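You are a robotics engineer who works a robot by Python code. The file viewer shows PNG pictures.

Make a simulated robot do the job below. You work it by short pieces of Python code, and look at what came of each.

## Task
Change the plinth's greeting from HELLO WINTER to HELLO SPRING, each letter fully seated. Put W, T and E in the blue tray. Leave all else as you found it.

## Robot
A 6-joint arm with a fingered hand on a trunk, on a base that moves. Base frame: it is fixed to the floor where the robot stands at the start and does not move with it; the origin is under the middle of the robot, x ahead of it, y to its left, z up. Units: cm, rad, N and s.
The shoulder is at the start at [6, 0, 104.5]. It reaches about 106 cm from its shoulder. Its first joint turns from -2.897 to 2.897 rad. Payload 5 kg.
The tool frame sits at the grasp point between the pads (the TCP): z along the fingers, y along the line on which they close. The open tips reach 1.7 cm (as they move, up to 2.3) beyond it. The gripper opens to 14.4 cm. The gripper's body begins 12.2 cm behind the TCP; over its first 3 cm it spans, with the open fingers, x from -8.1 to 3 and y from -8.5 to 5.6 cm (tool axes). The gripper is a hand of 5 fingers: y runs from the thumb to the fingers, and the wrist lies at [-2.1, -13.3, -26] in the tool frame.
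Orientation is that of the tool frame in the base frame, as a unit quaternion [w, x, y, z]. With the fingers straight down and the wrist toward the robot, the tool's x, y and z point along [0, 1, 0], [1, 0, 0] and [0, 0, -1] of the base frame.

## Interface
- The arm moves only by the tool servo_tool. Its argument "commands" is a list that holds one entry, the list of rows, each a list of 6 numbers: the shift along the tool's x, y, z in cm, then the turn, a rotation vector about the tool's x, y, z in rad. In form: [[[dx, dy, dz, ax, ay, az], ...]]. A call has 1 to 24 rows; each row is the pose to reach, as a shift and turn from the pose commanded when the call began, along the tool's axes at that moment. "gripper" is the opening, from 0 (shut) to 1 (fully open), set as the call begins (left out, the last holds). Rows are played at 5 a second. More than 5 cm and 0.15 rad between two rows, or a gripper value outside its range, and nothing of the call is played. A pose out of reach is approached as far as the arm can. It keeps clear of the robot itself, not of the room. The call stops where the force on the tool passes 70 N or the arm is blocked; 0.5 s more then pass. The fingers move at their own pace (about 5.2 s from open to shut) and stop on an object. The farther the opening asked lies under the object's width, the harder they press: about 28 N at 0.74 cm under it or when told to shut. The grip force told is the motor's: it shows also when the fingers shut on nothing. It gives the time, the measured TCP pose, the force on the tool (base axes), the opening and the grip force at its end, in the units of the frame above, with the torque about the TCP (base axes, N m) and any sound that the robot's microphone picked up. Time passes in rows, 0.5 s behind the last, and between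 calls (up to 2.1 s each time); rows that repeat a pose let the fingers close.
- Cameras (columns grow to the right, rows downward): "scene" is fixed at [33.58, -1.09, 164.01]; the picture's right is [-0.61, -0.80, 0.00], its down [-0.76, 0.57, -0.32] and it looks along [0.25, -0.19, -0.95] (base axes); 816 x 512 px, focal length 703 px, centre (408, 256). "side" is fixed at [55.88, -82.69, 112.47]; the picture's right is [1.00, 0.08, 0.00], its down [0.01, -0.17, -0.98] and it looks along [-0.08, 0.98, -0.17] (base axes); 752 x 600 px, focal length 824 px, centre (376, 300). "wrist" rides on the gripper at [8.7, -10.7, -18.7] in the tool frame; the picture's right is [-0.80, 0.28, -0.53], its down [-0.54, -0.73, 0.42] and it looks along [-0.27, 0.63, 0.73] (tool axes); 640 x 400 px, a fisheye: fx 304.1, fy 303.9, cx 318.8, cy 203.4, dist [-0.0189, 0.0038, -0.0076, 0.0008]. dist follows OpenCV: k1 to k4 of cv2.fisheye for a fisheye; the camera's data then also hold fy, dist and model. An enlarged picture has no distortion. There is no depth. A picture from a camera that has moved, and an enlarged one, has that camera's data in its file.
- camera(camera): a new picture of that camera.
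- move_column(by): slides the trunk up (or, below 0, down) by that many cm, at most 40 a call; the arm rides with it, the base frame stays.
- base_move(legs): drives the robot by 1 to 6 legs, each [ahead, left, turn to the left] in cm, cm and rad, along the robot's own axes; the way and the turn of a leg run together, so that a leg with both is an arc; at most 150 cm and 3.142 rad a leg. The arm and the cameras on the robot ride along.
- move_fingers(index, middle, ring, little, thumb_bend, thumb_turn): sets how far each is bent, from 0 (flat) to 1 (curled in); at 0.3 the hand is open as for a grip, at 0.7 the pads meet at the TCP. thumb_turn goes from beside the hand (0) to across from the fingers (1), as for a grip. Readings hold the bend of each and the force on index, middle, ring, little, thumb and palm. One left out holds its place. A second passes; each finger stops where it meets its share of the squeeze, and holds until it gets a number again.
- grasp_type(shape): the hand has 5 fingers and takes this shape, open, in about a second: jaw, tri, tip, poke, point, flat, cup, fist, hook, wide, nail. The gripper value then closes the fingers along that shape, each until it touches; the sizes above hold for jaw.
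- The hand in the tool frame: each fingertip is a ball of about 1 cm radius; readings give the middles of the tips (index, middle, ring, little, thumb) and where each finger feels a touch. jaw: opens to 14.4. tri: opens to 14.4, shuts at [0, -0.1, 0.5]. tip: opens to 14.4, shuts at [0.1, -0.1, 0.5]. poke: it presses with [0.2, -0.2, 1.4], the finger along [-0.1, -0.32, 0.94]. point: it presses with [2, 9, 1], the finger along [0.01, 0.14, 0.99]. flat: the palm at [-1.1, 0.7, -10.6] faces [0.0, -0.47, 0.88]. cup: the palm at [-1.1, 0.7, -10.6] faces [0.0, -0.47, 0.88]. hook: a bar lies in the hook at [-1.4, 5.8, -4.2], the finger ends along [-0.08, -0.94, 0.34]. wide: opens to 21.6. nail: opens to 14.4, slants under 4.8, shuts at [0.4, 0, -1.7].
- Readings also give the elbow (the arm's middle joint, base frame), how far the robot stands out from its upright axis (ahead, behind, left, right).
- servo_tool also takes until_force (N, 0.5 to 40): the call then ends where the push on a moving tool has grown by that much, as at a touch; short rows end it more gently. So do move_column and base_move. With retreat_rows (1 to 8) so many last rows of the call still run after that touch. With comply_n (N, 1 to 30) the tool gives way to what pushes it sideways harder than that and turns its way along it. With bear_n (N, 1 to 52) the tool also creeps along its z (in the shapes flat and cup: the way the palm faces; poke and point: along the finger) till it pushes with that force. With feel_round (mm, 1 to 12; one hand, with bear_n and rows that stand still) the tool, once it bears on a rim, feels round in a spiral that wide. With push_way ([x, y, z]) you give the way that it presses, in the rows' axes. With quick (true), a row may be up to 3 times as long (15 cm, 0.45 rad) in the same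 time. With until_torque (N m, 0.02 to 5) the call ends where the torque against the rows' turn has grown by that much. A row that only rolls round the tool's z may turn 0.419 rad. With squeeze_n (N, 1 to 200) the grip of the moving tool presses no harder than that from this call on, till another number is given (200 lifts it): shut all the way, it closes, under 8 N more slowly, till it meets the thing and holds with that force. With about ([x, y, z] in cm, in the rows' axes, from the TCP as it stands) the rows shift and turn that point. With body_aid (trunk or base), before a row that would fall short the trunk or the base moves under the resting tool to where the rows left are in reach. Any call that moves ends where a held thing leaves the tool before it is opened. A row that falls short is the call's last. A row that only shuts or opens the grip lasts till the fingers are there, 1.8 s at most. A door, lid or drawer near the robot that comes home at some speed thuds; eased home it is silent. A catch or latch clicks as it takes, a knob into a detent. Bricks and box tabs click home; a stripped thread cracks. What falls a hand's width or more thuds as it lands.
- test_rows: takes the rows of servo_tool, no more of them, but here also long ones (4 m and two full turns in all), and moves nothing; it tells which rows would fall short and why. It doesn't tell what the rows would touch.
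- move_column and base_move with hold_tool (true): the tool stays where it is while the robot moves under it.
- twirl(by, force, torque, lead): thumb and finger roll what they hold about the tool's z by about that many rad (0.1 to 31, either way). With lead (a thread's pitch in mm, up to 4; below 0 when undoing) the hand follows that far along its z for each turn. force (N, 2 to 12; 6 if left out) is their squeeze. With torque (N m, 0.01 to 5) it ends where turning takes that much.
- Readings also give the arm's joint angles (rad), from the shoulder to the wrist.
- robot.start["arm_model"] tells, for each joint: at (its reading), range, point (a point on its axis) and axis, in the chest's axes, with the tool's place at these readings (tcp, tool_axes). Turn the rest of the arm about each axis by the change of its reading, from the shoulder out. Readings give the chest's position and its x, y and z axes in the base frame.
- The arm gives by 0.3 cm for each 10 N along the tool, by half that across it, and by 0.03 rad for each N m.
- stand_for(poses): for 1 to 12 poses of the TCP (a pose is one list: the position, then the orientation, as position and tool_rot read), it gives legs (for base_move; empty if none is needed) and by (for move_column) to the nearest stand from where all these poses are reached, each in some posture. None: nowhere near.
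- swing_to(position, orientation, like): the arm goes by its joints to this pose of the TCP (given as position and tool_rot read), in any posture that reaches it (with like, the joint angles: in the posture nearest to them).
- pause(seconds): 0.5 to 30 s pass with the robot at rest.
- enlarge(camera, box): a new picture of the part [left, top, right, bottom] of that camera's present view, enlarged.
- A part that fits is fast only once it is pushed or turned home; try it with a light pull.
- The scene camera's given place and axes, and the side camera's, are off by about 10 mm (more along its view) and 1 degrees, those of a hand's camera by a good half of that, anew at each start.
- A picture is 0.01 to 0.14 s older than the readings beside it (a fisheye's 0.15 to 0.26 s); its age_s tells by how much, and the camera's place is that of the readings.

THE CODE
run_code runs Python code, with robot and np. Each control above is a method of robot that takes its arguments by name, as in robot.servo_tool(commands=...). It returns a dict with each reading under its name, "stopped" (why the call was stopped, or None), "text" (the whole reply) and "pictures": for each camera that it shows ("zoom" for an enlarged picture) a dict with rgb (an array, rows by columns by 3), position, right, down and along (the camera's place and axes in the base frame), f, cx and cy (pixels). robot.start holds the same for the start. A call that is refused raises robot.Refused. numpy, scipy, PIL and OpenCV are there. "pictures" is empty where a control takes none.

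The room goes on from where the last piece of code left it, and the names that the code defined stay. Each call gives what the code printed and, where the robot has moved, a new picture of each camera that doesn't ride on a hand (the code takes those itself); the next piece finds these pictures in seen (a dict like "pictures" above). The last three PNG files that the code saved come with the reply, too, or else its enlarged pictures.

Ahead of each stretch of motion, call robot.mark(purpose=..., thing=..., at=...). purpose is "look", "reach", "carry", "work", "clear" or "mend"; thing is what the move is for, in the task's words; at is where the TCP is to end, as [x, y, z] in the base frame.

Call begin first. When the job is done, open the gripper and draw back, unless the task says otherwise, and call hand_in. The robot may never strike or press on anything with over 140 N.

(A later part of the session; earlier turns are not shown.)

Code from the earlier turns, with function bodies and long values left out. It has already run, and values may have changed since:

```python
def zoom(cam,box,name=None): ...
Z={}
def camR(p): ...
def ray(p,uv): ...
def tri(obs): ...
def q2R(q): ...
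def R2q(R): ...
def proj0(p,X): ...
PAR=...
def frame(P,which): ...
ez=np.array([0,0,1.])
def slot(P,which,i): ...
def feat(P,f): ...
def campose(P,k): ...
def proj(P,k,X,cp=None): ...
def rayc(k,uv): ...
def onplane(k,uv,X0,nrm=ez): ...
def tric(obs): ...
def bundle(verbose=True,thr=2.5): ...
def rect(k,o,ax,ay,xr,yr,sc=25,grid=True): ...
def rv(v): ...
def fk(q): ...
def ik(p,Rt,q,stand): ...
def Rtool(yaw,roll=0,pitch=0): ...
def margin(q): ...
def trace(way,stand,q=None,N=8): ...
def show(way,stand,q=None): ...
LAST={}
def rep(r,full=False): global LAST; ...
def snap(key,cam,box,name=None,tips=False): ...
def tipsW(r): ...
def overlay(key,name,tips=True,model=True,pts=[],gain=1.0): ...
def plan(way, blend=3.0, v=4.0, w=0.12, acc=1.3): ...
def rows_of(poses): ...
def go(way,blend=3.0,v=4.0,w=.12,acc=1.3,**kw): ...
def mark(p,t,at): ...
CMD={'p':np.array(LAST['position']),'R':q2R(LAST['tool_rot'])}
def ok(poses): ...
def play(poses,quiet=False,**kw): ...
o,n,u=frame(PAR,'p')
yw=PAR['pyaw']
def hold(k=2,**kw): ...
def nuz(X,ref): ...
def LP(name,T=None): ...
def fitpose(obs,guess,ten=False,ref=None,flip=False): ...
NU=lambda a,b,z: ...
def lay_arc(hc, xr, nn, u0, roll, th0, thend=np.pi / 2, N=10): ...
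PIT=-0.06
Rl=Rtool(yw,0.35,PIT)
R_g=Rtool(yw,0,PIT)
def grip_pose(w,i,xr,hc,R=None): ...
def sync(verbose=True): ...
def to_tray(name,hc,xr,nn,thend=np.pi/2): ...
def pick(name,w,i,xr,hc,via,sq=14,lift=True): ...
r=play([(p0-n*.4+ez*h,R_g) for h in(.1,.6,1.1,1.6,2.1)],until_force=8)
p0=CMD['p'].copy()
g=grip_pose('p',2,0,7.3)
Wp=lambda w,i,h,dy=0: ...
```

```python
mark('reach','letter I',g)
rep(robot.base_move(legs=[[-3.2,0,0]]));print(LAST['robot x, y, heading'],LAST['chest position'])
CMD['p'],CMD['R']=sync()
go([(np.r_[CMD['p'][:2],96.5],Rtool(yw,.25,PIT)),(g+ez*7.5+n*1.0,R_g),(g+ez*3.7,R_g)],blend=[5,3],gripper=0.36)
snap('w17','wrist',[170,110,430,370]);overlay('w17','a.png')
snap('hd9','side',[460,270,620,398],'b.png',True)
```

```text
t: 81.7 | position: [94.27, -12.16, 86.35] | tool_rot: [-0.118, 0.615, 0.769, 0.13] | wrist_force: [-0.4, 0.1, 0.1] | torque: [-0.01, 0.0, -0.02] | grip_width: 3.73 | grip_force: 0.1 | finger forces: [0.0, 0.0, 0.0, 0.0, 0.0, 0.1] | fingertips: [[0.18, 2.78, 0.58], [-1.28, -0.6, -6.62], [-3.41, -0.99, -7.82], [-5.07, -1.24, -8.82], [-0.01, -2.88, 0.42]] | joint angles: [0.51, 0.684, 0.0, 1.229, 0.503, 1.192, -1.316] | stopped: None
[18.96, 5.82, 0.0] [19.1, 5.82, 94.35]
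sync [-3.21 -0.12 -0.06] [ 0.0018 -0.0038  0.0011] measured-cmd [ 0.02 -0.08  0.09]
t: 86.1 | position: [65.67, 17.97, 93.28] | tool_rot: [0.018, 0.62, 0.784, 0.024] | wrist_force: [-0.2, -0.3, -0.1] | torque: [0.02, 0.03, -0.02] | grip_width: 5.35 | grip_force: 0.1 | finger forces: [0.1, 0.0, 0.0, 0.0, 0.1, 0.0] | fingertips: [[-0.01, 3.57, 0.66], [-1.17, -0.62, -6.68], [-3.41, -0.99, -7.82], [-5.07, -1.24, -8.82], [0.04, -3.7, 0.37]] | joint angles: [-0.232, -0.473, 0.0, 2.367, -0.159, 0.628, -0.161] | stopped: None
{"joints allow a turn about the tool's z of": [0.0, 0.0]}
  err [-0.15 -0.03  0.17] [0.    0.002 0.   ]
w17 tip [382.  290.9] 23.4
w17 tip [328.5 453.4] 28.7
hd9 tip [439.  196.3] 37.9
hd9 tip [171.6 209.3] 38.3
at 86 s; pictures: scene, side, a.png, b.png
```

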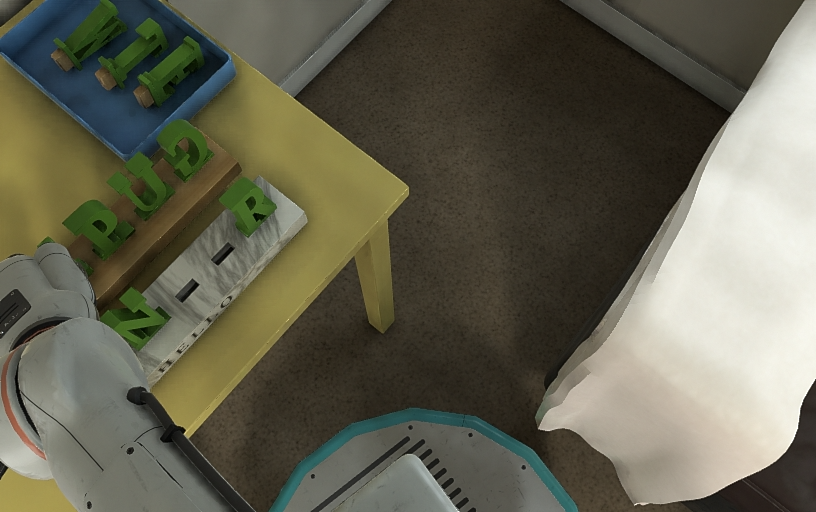

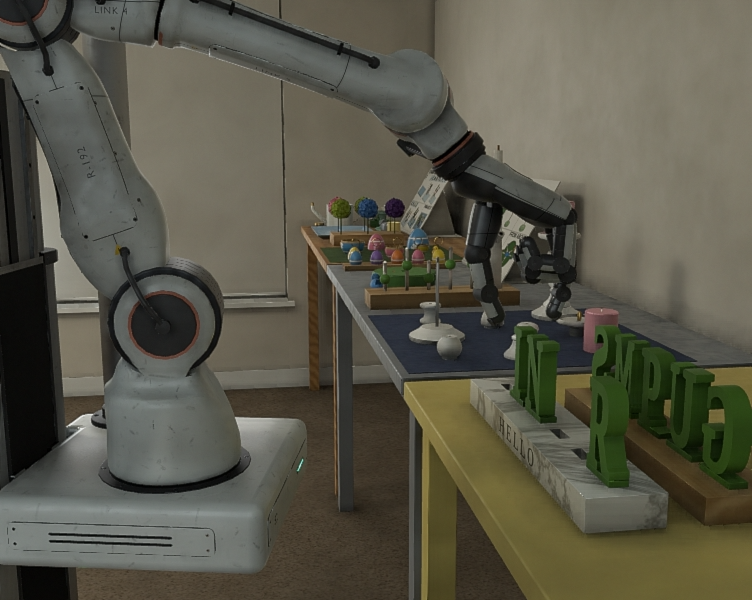

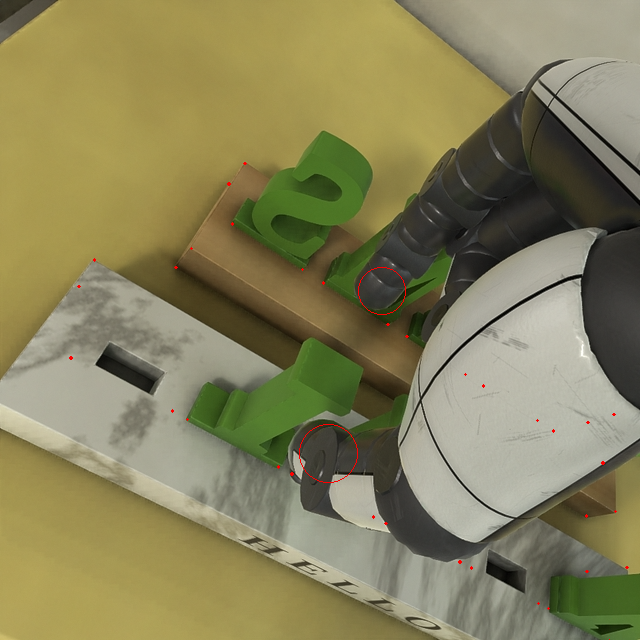

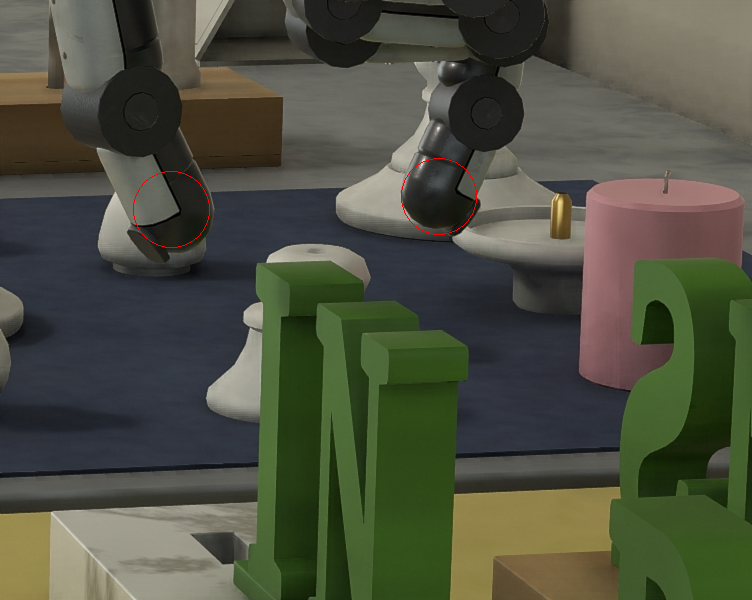

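```python
go([(g,R_g)],v=2,gripper=0.28)
r=hold(1,gripper=0,squeeze_n=14)
snap('w18','wrist',[210,170,400,360],'a.png')
def good(r): return 1.3<r['grip_width']<2.0 and abs(r['fingertips'][0][0]-r['fingertips'][4][0])<0.3 and min(r['finger forces'][0],r['finger forces'][4])>8
assert good(r)
p0=CMD['p'].copy();p1=p0+slot(PAR,'p',4)-slot(PAR,'p',2)
mark('carry','letter I',p1)
def carry(way,blend=1.5,R0_=None,**kw):
    p0=CMD['p'].copy();Rc=CMD['R']
    pre=[(p0+ez*h,Rc) for h in(.35,.9,1.6)]
    CMD['p']=pre[-1][0];ps=plan([(p0+ez*3.0,Rc)]+way,blend=[0.8]+(list(blend) if not np.isscalar(blend) else [blend]*(len(way)-1)),**kw);CMD['p']=p0
    return play(pre+ps)
carry([(p0+ez*4.6+n*4,R_g),(p1+ez*4.6+n*4-u*.4,R_g),(p1+ez*3.4-u*.2+n*.3,R_g),(p1+ez*2.2,R_g)],v=2.5)
snap('w19','wrist',[210,170,400,360],'b.png')
snap('hd10','side',[510,360,635,460],'c.png')
```

```text
t: 87.2 | position: [65.68, 17.87, 89.36] | tool_rot: [0.018, 0.62, 0.784, 0.024] | wrist_force: [-0.9, 0.3, -0.1] | torque: [-0.01, 0.0, 0.03] | grip_width: 4.29 | grip_force: 6.0 | finger forces: [0.0, 0.1, 0.0, 0.1, 0.1, 0.1] | fingertips: [[0.09, 2.81, 0.51], [-1.2, -0.51, -6.89], [-3.48, -1.0, -7.99], [-5.21, -1.23, -8.94], [0.07, -3.07, 0.4]] | joint angles: [-0.227, -0.436, 0.0, 2.436, -0.119, 0.504, -0.138] | stopped: None
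{"joints allow a turn about the tool's z of": [0.0, 0.0]}
  err [-0.14 -0.13 -0.05] [0.    0.002 0.   ]
t: 89.1 | position: [65.69, 17.91, 89.37] | tool_rot: [0.018, 0.62, 0.784, 0.024] | wrist_force: [0.7, 0.1, 1.2] | torque: [0.01, -0.01, -0.05] | grip_width: 1.7 | grip_force: 14.2 | finger forces: [12.5, 0.0, 0.1, 0.0, 12.8, 0.1] | fingertips: [[0.1, 1.61, 0.55], [-1.2, -0.58, -7.51], [-3.39, -0.99, -8.62], [-5.07, -1.03, -9.43], [0.03, -2.05, 0.39]] | joint angles: [-0.23, -0.436, 0.0, 2.436, -0.124, 0.504, -0.131] | stopped: None
{'mean force': [0.03, 0.12, 0.3], 'touch': [[0.15, 0.76, 0.51], None, None, None, [0.0, -1.15, 0.37]], "joints allow a turn about the tool's z of": [0.0, 0.0]}
  err [-0.13 -0.09 -0.04] [0.    0.002 0.   ]
t: 92.2 | position: [68.6, 5.88, 91.51] | tool_rot: [0.019, 0.619, 0.785, 0.025] | wrist_force: [0.1, 1.3, -0.2] | torque: [0.01, -0.06, -0.03] | grip_width: 1.66 | grip_force: 14.3 | finger forces: [12.3, 0.0, 0.0, 0.0, 12.3, 0.1] | fingertips: [[0.28, 1.52, 0.61], [-1.26, -0.33, -8.34], [-3.62, -0.6, -9.38], [-5.19, -0.78, -9.99], [0.03, -1.96, 0.34]] | joint angles: [0.195, -0.37, 0.0, 2.335, 0.347, 0.67, -0.949] | stopped: None
{'touch': [[0.24, 0.85, 0.52], None, None, None, [0.14, -1.19, 0.37]], "joints allow a turn about the tool's z of": [0.0, -1.745]}
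  err [-0.08 -0.03 -0.1 ] [-0.003  0.001 -0.003]
at 92 s; pictures: scene, side, a.png, b.png, c.png
```

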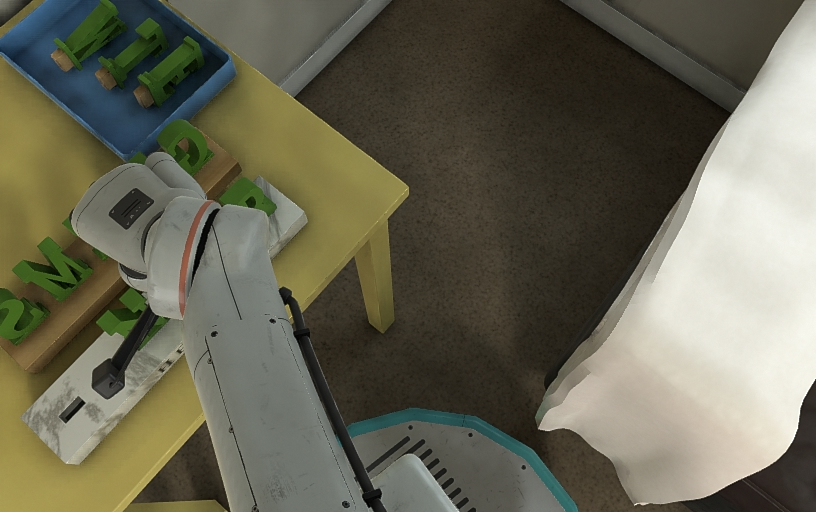

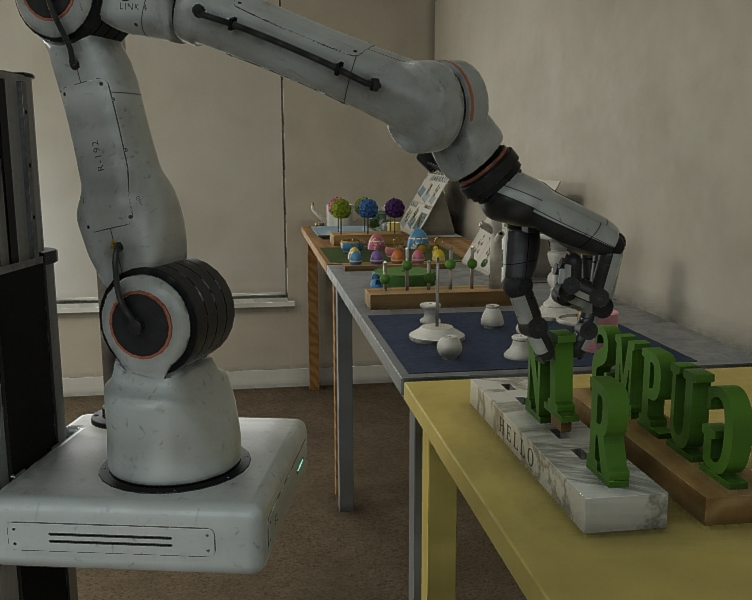

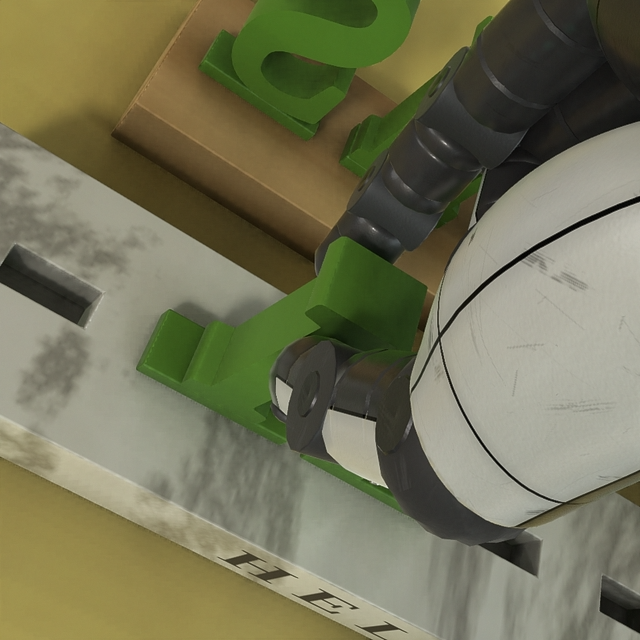

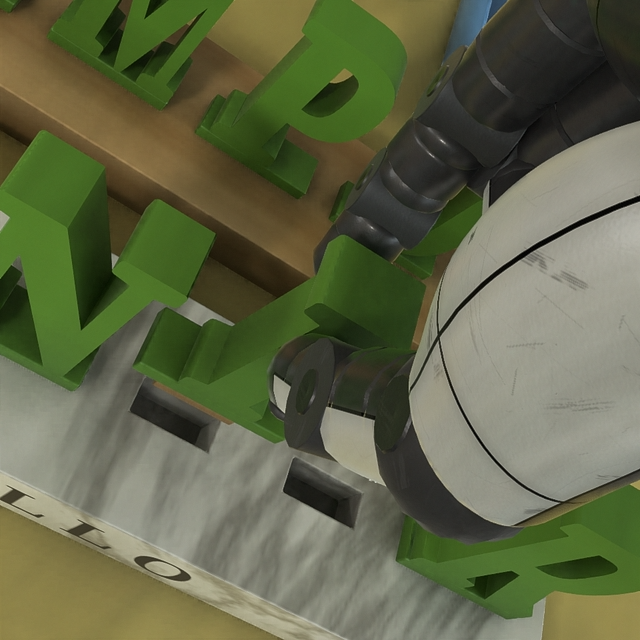

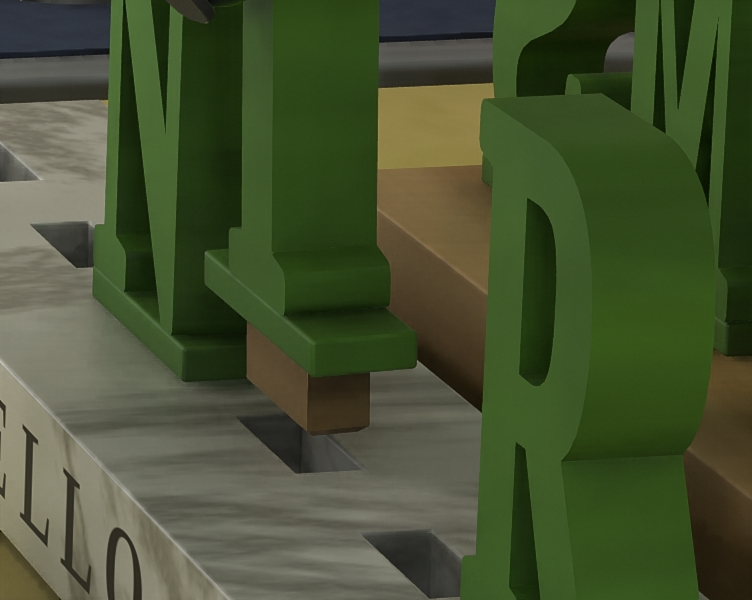

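```python
TEN=dict(a=0.55,b=1.48,l=1.5)
SOC=(0.61,1.55)
def align(i,sock,obs,h=2.2):
    s=slot(PAR,'p',i);sh={}
    for k,f,uv in sock:
        X=s+n*SOC[0]*{'f':-1,'b':1}[f[0]]+u*SOC[1]*{'l':1,'r':-1}[f[1]]
        sh.setdefault(k,[]).append(proj(PAR,k,X)-uv)
    print({k:np.round(v,1).tolist() for k,v in sh.items()})
    X,R=fitpose([(k,f,np.array(uv)+(np.mean(sh[k],0) if k in sh else 0)) for k,f,uv in obs],s+ez*h,ref=s)
    return X,R,X-R[:,2]*TEN['l']-s
X,R,d=align(4,[('hd10','fl',(237,417)),('hd10','fr',(297,473)),('hd10','br',(363,470)),('w19','fl',(130,410)),('w19','fr',(209,452))],
[('hd10','Tflb',(247,378)),('hd10','Tfrb',(307,433)),('hd10','Tbrb',(369,429)),('hd10','Fflb',(205,279)),('hd10','Ffrb',(312,376)),('hd10','Fbrb',(416,369)),
('w19','Tflb',(153,384)),('w19','Tfrb',(229,424)),('w19','Fflb',(133,369)),('w19','Fblt',(163,306)),('w19','Ffrb',(277,443)),('w19',(.95,1.35,9.2),(339,234))])
```

```text
{'hd10': [[2.4, -2.8], [2.7, -2.6], [0.8, -3.0]], 'w19': [[13.5, -18.9], [12.6, -19.4]]}
foot [0.29 0.04 2.26] tenon tip [0.28 0.06 0.76] rot(n,u,z) [ 0.007  0.007 -0.053] sd [0.034 0.057 0.025 0.007 0.007 0.012]
res [[13.0, -2.0], [3.0, -3.0], [-0.0, -1.0], [19.0, 1.0], [1.0, -3.0], [1.0, 2.0], [-9.0, 9.0], [-12.0, 14.0], [-7.0, 2.0], [-2.0, 9.0], [-14.0, 13.0], [1.0, 0.0]]
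at 92 s; pictures: none, as the robot has not moved
```

```python
old=Z['w19']
snap('w19','wrist',[210,170,400,360]);print(old['position'],Z['w19']['position'])
def sockpts(): return [slot(PAR,'p',i)+n*a*SOC[0]+u*b*SOC[1] for i in range(1,7) for a in(-1,1) for b in(-1,1)]
overlay('w19','a.png',tips=False,pts=sockpts())
snap('w20','wrist',[235,255,315,335],'b.png')
snap('hd10','side',[510,360,635,460],'c.png')
```

```text
[ 55.01  11.42 109.66] [ 55.01  11.42 109.66]
at 92 s; pictures: a.png, b.png, c.png
```

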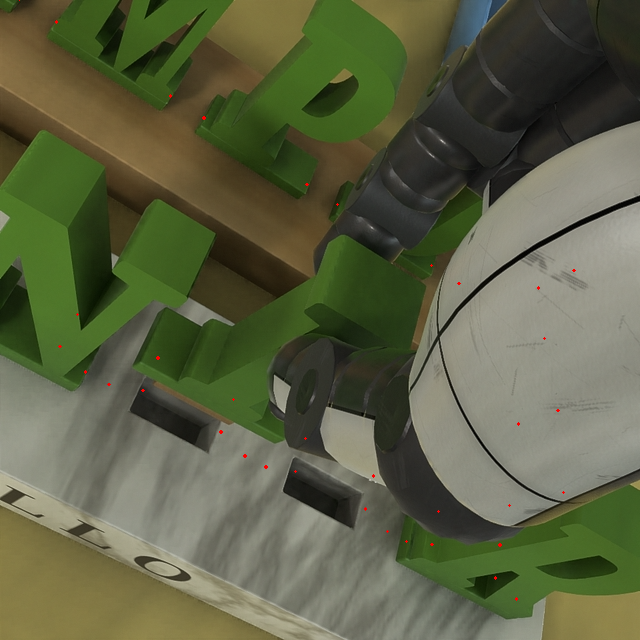

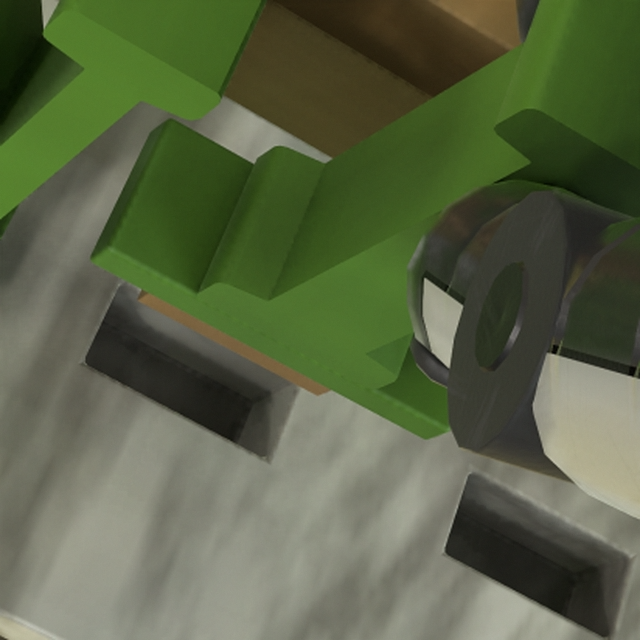

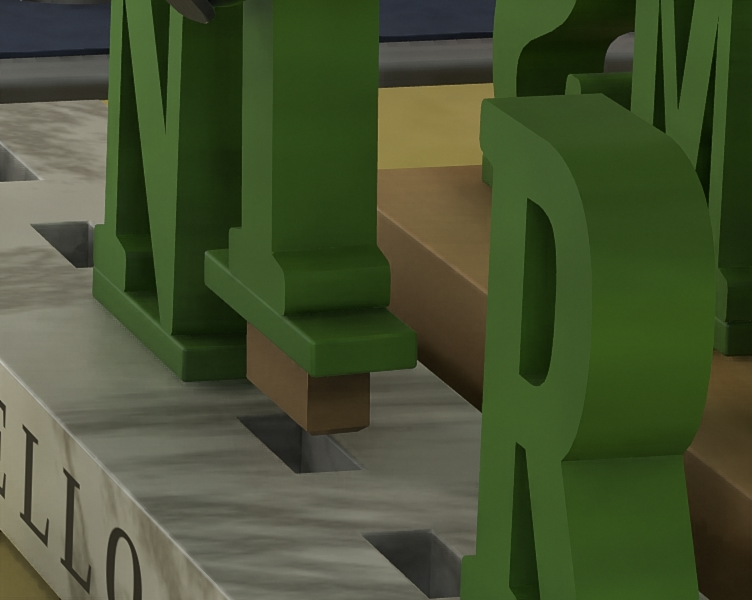

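```python
rep(robot.pause(seconds=0.5))
snap('w19','wrist',[210,170,400,360]);print(old['position'],Z['w19']['position'])
overlay('w19','a.png',tips=False,pts=sockpts())
snap('w20','wrist',[235,255,315,335],'b.png')
snap('hd10','side',[510,360,635,460],'c.png')
```

```text
t: 92.7 | position: [68.64, 5.9, 91.51] | tool_rot: [0.018, 0.619, 0.785, 0.023] | wrist_force: [0.2, -0.4, -0.7] | torque: [-0.03, 0.01, -0.01] | grip_width: 1.66 | grip_force: 14.4 | finger forces: [12.1, 0.0, 0.0, 0.0, 12.3, 0.0] | fingertips: [[0.28, 1.52, 0.61], [-1.26, -0.33, -8.34], [-3.62, -0.6, -9.38], [-5.19, -0.78, -9.99], [0.03, -1.96, 0.34]] | joint angles: [0.194, -0.368, 0.0, 2.334, 0.34, 0.67, -0.944] | stopped: None
{'mean force': [0.02, -0.04, -0.09], 'touch': [[0.22, 0.76, 0.46], None, None, None, [0.07, -1.15, 0.36]]}
[ 55.01  11.42 109.66] [ 55.11  11.45 109.58]
at 93 s; pictures: scene, side, a.png, b.png, c.png
```

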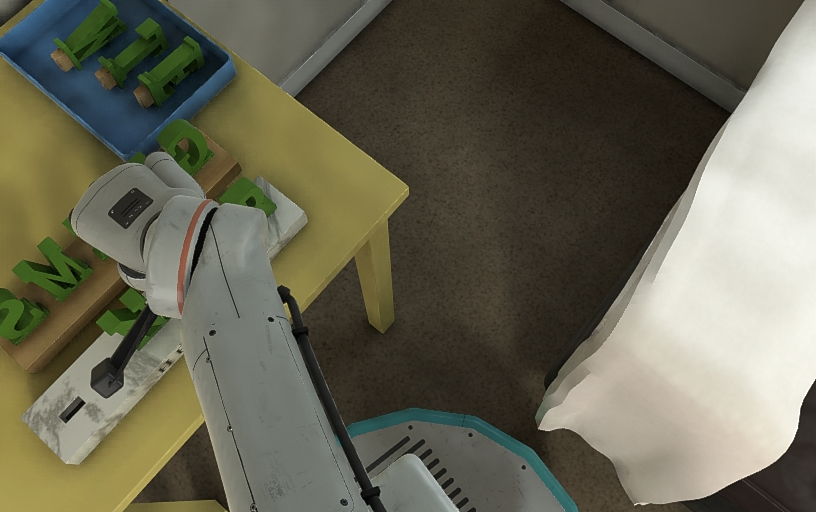

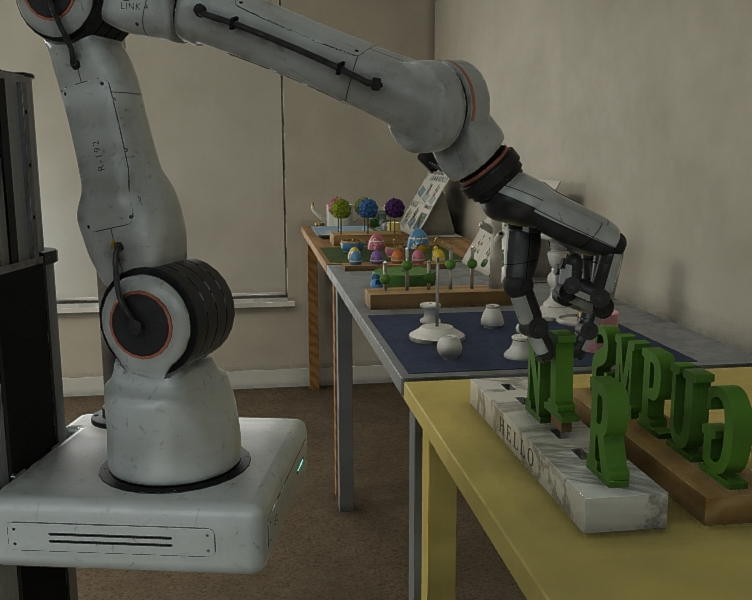

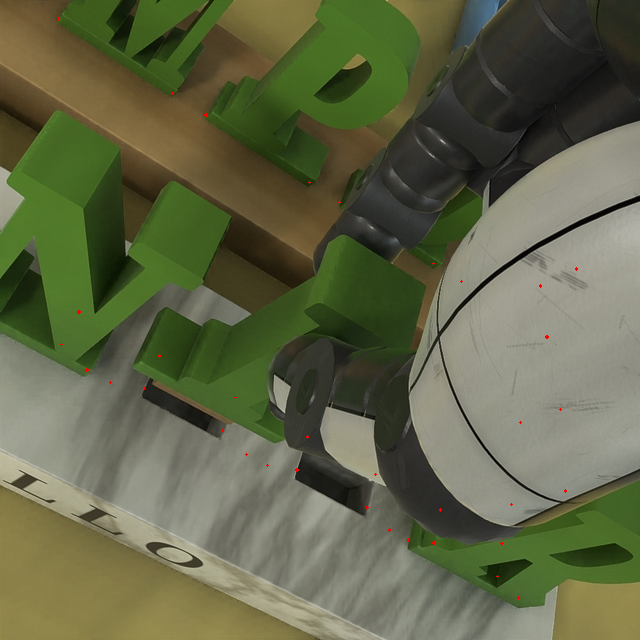

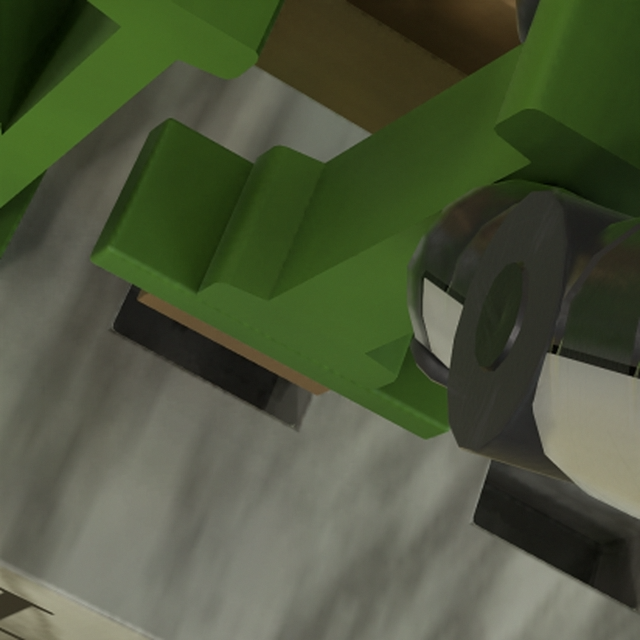

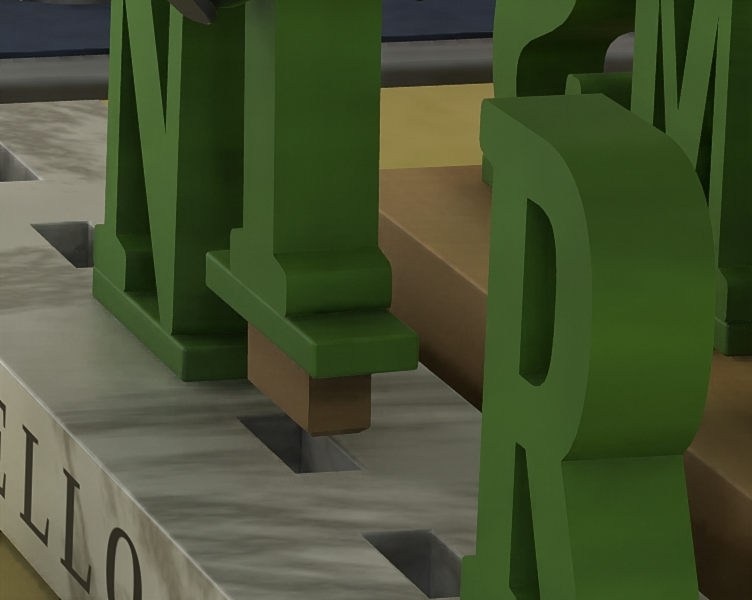

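```python
X,R,d=align(4,[('hd10','fl',(237,417)),('hd10','fr',(297,473)),('hd10','br',(363,470)),('w20','fl',(111,328)),('w20','fr',(299,430))],
[('hd10','Tflb',(248,379)),('hd10','Tfrb',(309,434)),('hd10','Tbrb',(371,430)),('hd10','Fflb',(206,280)),('hd10','Ffrb',(313,377)),('hd10','Fbrb',(417,370)),
('w20','Tflb',(137,300)),('w20','Tfrb',(320,395)),('w20','Fflb',(91,263)),('w20','Fblt',(167,117)),('w20','Ffrb',(428,440))])
```

```text
{'hd10': [[2.4, -2.8], [2.7, -2.6], [0.8, -3.0]], 'w20': [[9.5, -16.4], [5.6, -20.3]]}
foot [0.14 0.09 2.23] tenon tip [0.17 0.11 0.73] rot(n,u,z) [ 0.01  -0.022  0.016] sd [0.014 0.012 0.015 0.006 0.011 0.005]
res [[1.0, -0.0], [0.0, -1.0], [-4.0, -2.0], [1.0, 4.0], [3.0, 0.0], [-1.0, -1.0], [0.0, 2.0], [-5.0, 0.0], [1.0, -1.0], [2.0, 7.0], [-2.0, -2.0]]
at 93 s; pictures: none, as the robot has not moved
```

```python
def insert(d,Rn=None,extra=0.25,f=6):
    Rn=CMD['R'] if Rn is None else Rn
    p=CMD['p']-np.r_[d[:2],0];H=d[2]+TEN['l']
    hs=[0.15,min(0.4,d[2]*.55)]+list(np.linspace(d[2],H+extra,6))
    r=play([(p-ez*h,Rn) for h in hs],until_force=f)
    print('went down',round(p[2]-r['position'][2],2),'of',round(H,2));return r
insert(d)
rep(robot.pause(seconds=0.5))
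snap('w20','wrist',[235,255,315,335],'b.png')
snap('hd10','side',[510,360,635,460],'c.png')
```

```text
t: 95.4 | position: [68.52, 5.78, 89.44] | tool_rot: [0.018, 0.619, 0.785, 0.023] | wrist_force: [0.3, -1.2, 2.1] | torque: [0.01, 0.01, 0.03] | grip_width: 1.67 | grip_force: 14.2 | finger forces: [13.1, 0.1, 0.0, 0.0, 12.7, 0.0] | fingertips: [[0.28, 1.52, 0.61], [-1.26, -0.33, -8.34], [-3.62, -0.6, -9.38], [-5.19, -0.78, -9.99], [0.11, -2.0, 0.43]] | joint angles: [0.195, -0.349, 0.0, 2.374, 0.408, 0.613, -0.991] | stopped: stopped in row 8: the force on the tool changed by as much as was asked; the commanded pose now lies on the row's line, as far along as the tool got
{'touch': [[0.15, 0.83, 0.55], None, None, None, [0.23, -1.2, 0.49]], "joints allow a turn about the tool's z of": [0.0, -1.745], 'stopped in row 8': "the force on the tool changed by as much as was asked; the commanded pose now lies on the row's line, as far along as the tool got"}
went down 2.17 of 2.23
t: 95.9 | position: [68.52, 5.78, 89.44] | tool_rot: [0.018, 0.619, 0.785, 0.023] | wrist_force: [0.0, -0.6, 0.8] | torque: [-0.02, 0.02, 0.05] | grip_width: 1.67 | grip_force: 14.2 | finger forces: [13.0, 0.1, 0.0, 0.0, 12.7, 0.0] | fingertips: [[0.28, 1.52, 0.61], [-1.26, -0.33, -8.34], [-3.62, -0.6, -9.38], [-5.19, -0.78, -9.99], [0.11, -2.0, 0.43]] | joint angles: [0.195, -0.349, 0.0, 2.374, 0.408, 0.613, -0.991] | stopped: None
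{'mean force': [0.06, -0.91, 1.32], 'touch': [[0.14, 0.8, 0.52], None, None, None, [0.21, -1.24, 0.4]]}
at 96 s; pictures: scene, side, b.png, c.png
```

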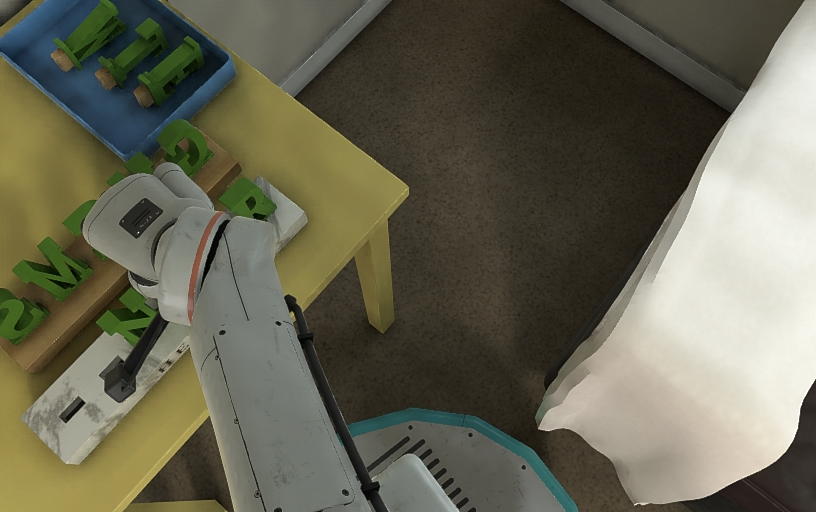

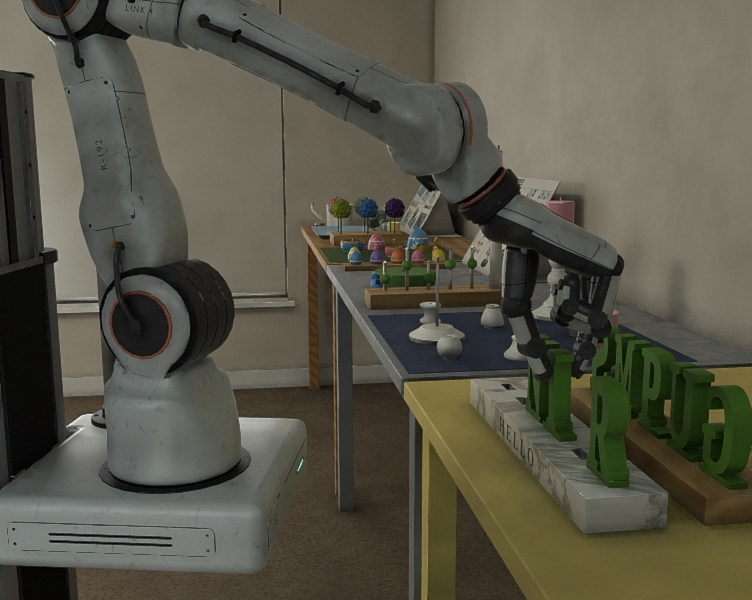

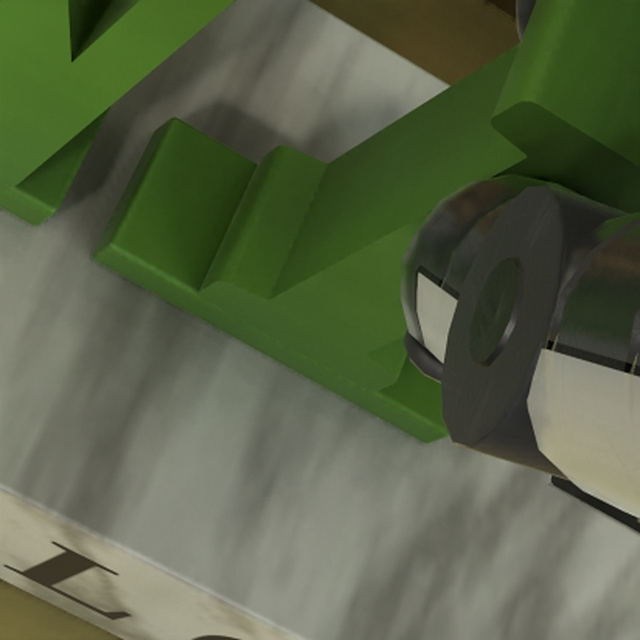

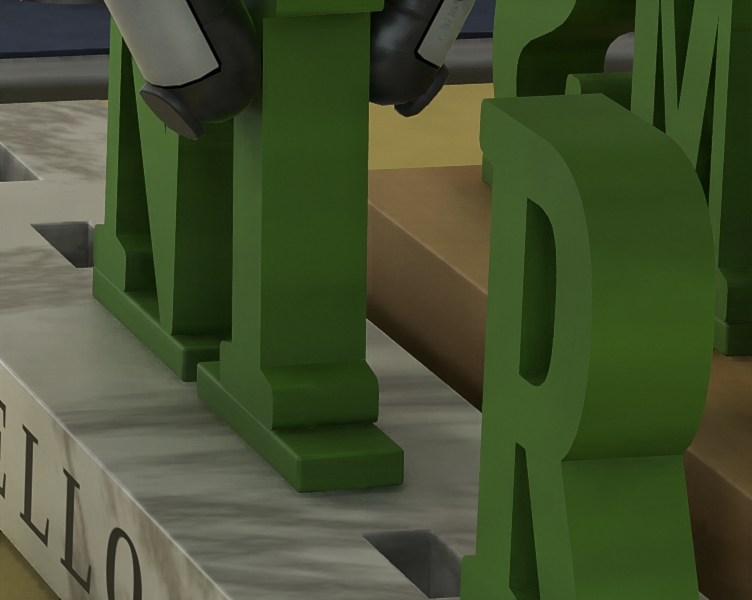

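```python
CMD['p'],CMD['R']=sync()
mark('clear','letter I',CMD['p'])
hold(1,gripper=0.3)
g=grip_pose('p',3,-0.7,6.8)
mark('reach','letter N',g)
go([(g,R_g)],v=2.5)
r=hold(1,gripper=0,squeeze_n=14)
snap('w18','wrist',[235,255,315,335],'a.png')
assert good(r)
p0=CMD['p'].copy();p1=p0+slot(PAR,'p',5)-slot(PAR,'p',3)
mark('carry','letter N',p1)
carry([(p0+ez*5+n*4.2,R_g),(p1+ez*5+n*4.2+u*.4,R_g),(p1+ez*3.4+u*.3+n*.3,R_g),(p1+ez*2.3,R_g)],v=2.2)
rep(robot.pause(seconds=0.5))
snap('w20','wrist',[235,255,315,335],'b.png')
snap('hd10','side',[525,380,650,480],'c.png')
```

```text
sync [ 0.02 -0.01 -0.01] [0.0001 0.0001 0.0001] measured-cmd [-0.02  0.01  0.01]
t: 97.6 | position: [68.52, 5.8, 89.4] | tool_rot: [0.018, 0.619, 0.785, 0.023] | wrist_force: [0.7, -0.3, -0.1] | torque: [-0.03, -0.01, 0.01] | grip_width: 4.34 | grip_force: 0.1 | finger forces: [0.1, 0.0, 0.0, 0.1, 0.0, 0.0] | fingertips: [[-0.08, 3.2, 0.72], [-1.13, -0.54, -6.84], [-3.44, -0.99, -7.96], [-5.09, -1.16, -8.84], [0.03, -3.31, 0.37]] | joint angles: [0.195, -0.349, 0.0, 2.374, 0.41, 0.611, -0.991] | stopped: None
{'mean force': [0.16, -0.32, 0.29], "joints allow a turn about the tool's z of": [0.0, -1.745]}
  err [-0.02  0.03 -0.03] [ 0.002  0.    -0.003]
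t: 99.1 | position: [67.05, 12.57, 89.01] | tool_rot: [0.019, 0.619, 0.785, 0.023] | wrist_force: [0.0, -0.2, 0.5] | torque: [-0.02, 0.0, -0.02] | grip_width: 4.33 | grip_force: 0.1 | finger forces: [0.0, 0.1, 0.0, 0.1, 0.0, 0.0] | fingertips: [[-0.08, 3.2, 0.72], [-1.19, -0.4, -6.68], [-3.44, -0.99, -7.96], [-5.19, -1.23, -8.79], [0.03, -3.31, 0.37]] | joint angles: [-0.035, -0.412, 0.0, 2.431, 0.168, 0.513, -0.55] | stopped: None
{"joints allow a turn about the tool's z of": [0.0, 0.0]}
  err [-0.04 -0.07  0.1 ] [ 0.    -0.001 -0.003]
t: 101.0 | position: [67.07, 12.55, 88.99] | tool_rot: [0.018, 0.619, 0.785, 0.023] | wrist_force: [-0.1, 0.9, 0.3] | torque: [-0.04, -0.04, -0.01] | grip_width: 1.59 | grip_force: 14.0 | finger forces: [13.4, 0.0, 0.1, 0.0, 13.3, 0.0] | fingertips: [[0.2, 1.47, 0.54], [-1.26, -0.52, -7.31], [-3.58, -1.01, -8.51], [-5.1, -1.08, -9.4], [0.01, -2.05, 0.4]] | joint angles: [-0.033, -0.41, 0.0, 2.431, 0.175, 0.511, -0.557] | stopped: None
{'mean force': [0.11, 0.07, 0.05], 'touch': [[0.26, 0.79, 0.53], None, None, None, [0.0, -1.19, 0.31]], "joints allow a turn about the tool's z of": [0.0, 0.0]}
  err [-0.02 -0.09  0.08] [ 0.002  0.    -0.003]
t: 104.4 | position: [70.06, 0.48, 91.14] | tool_rot: [0.019, 0.619, 0.785, 0.024] | wrist_force: [0.1, 0.4, 0.1] | torque: [0.01, -0.01, 0.03] | grip_width: 1.51 | grip_force: 14.2 | finger forces: [13.4, 0.0, 0.1, 0.0, 13.6, 0.0] | fingertips: [[0.2, 1.47, 0.54], [-1.26, -0.27, -8.32], [-3.43, -0.72, -9.34], [-5.24, -0.83, -10.02], [0.01, -2.05, 0.4]] | joint angles: [0.346, -0.281, 0.0, 2.272, 0.454, 0.733, -1.194] | stopped: None
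{'touch': [[0.2, 0.86, 0.47], None, None, None, [0.01, -1.19, 0.42]], "joints allow a turn about the tool's z of": [0.175, -1.571]}
  err [ 0.11 -0.07 -0.07] [-0.001  0.    -0.003]
t: 104.9 | position: [70.06, 0.5, 91.17] | tool_rot: [0.019, 0.62, 0.784, 0.022] | wrist_force: [0.1, -0.2, -1.1] | torque: [0.0, 0.0, -0.02] | grip_width: 1.51 | grip_force: 14.0 | finger forces: [13.4, 0.0, 0.1, 0.0, 13.5, 0.0] | fingertips: [[0.2, 1.47, 0.54], [-1.26, -0.27, -8.32], [-3.43, -0.72, -9.34], [-5.24, -0.83, -10.02], [0.01, -2.05, 0.4]] | joint angles: [0.344, -0.281, 0.0, 2.271, 0.447, 0.733, -1.189] | stopped: None
{'mean force': [0.18, -0.57, -0.42], 'touch': [[0.21, 0.76, 0.47], None, None, None, [-0.03, -1.19, 0.41]]}
at 105 s; pictures: scene, side, a.png, b.png, c.png
```

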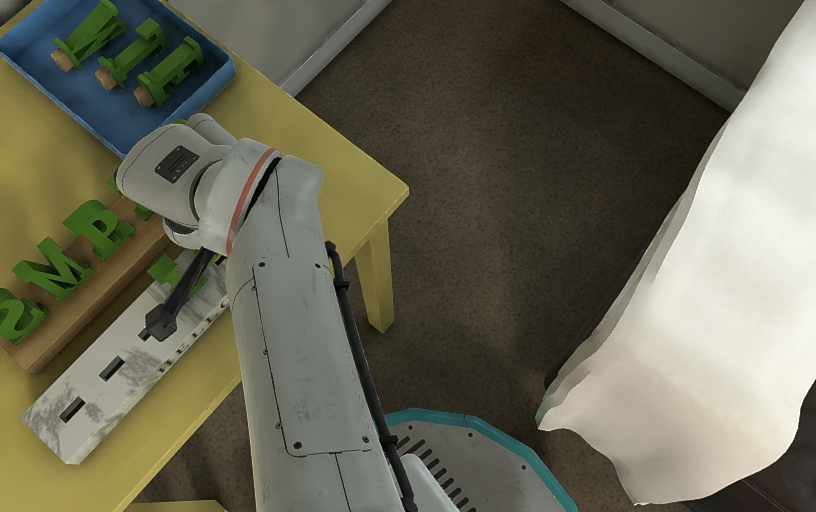

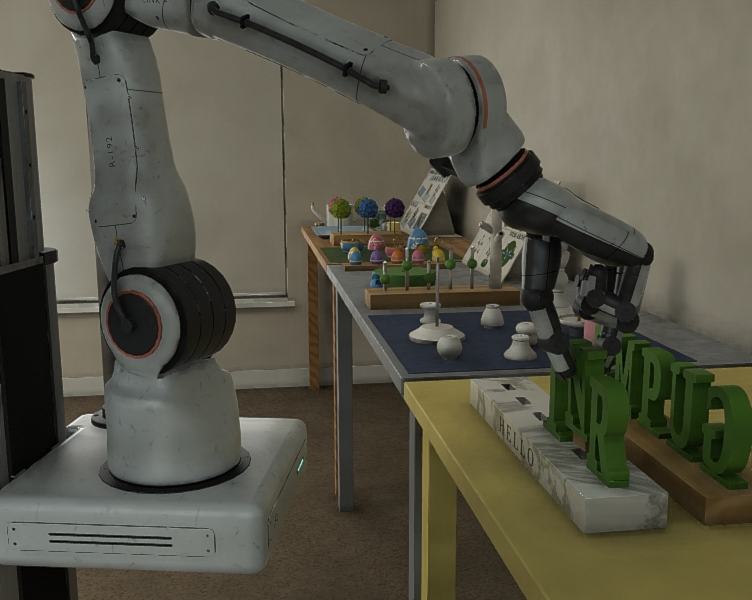

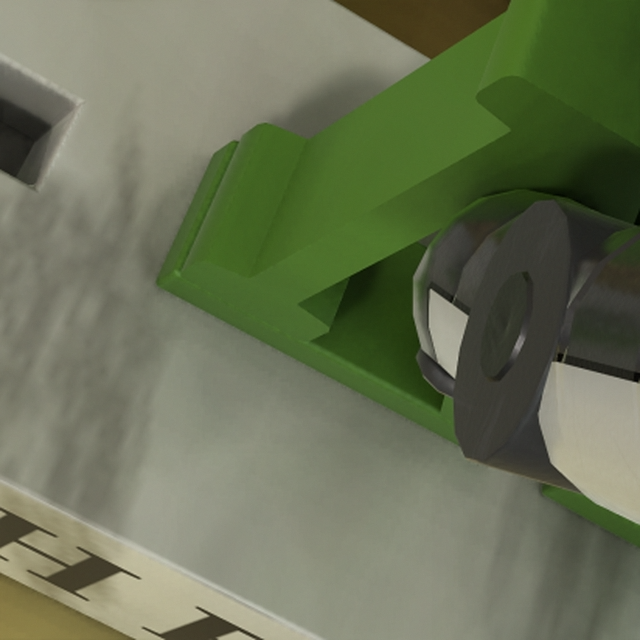

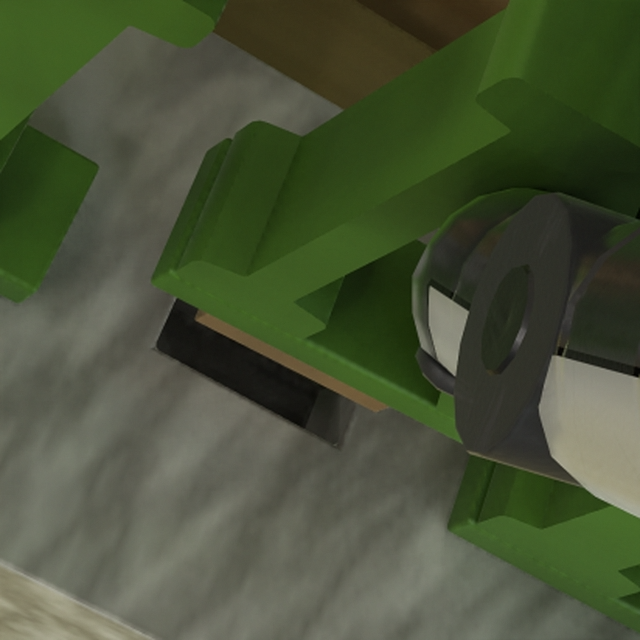

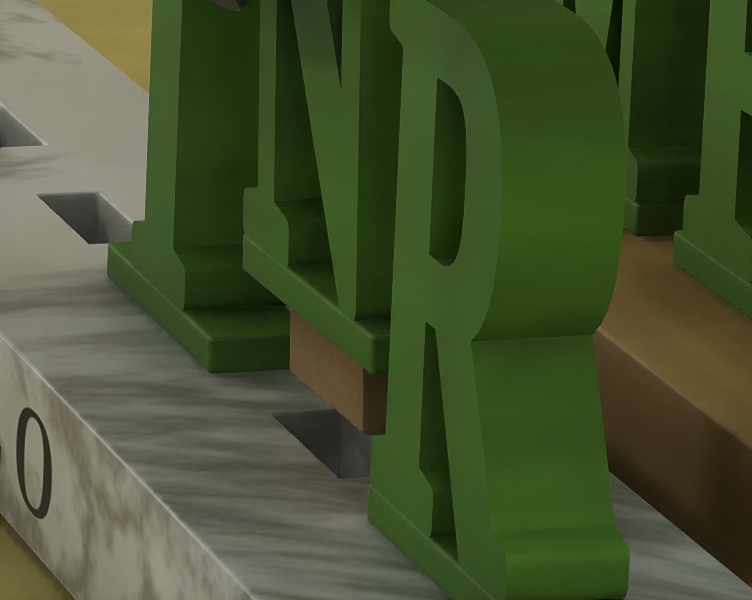

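```python
X,R,d=align(5,[('hd10','fl',(271,414)),('hd10','fr',(338,478)),('w20','fl',(153,349)),('w20','fr',(340,449))],
[('hd10','Tflb',(290,370)),('hd10','Tfrb',(362,434)),('hd10','Fflb',(243,266)),('hd10','Ffrb',(372,375)),
('w20','Tflb',(195,321)),('w20','Tfrb',(378,414)),('w20','Fflb',(152,283)),('w20','Fblt',(224,138))])
```

```text
{'hd10': [[3.4, -3.2], [5.5, -2.8]], 'w20': [[12.0, -11.3], [8.4, -12.8]]}
foot [ 0.25 -0.05  2.32] tenon tip [ 0.26 -0.04  0.82] rot(n,u,z) [ 0.007 -0.01   0.029] sd [0.016 0.014 0.019 0.007 0.013 0.005]
res [[-0.0, 1.0], [-1.0, -2.0], [1.0, 2.0], [1.0, -1.0], [-1.0, 0.0], [-6.0, -2.0], [1.0, -0.0], [2.0, 4.0]]
at 105 s; pictures: none, as the robot has not moved
```

```python
insert(d,rv([0,0,-0.017])@R_g)
snap('w20','wrist',[235,255,315,335],'b.png')
snap('hd10','side',[525,380,650,480],'c.png')
```

```text
t: 107.4 | position: [69.84, 0.42, 88.95] | tool_rot: [0.019, 0.626, 0.779, 0.023] | wrist_force: [0.6, 0.4, 2.6] | torque: [0.03, -0.03, 0.03] | grip_width: 1.33 | grip_force: 14.8 | finger forces: [13.6, 0.0, 0.0, 0.0, 12.7, 0.0] | fingertips: [[0.05, 1.6, 0.65], [-1.26, -0.27, -8.32], [-3.49, -0.6, -9.26], [-5.24, -0.83, -10.02], [-0.07, -1.94, 0.44]] | joint angles: [0.34, -0.267, 0.0, 2.318, 0.51, 0.665, -1.211] | stopped: stopped in row 8: the force on the tool changed by as much as was asked; the commanded pose now lies on the row's line, as far along as the tool got
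{'touch': [[0.11, 0.89, 0.66], None, None, None, [0.11, -1.09, 0.43]], "joints allow a turn about the tool's z of": [0.175, -1.571], 'stopped in row 8': "the force on the tool changed by as much as was asked; the commanded pose now lies on the row's line, as far along as the tool got"}
went down 2.26 of 2.32
at 107 s; pictures: scene, side, b.png, c.png
```

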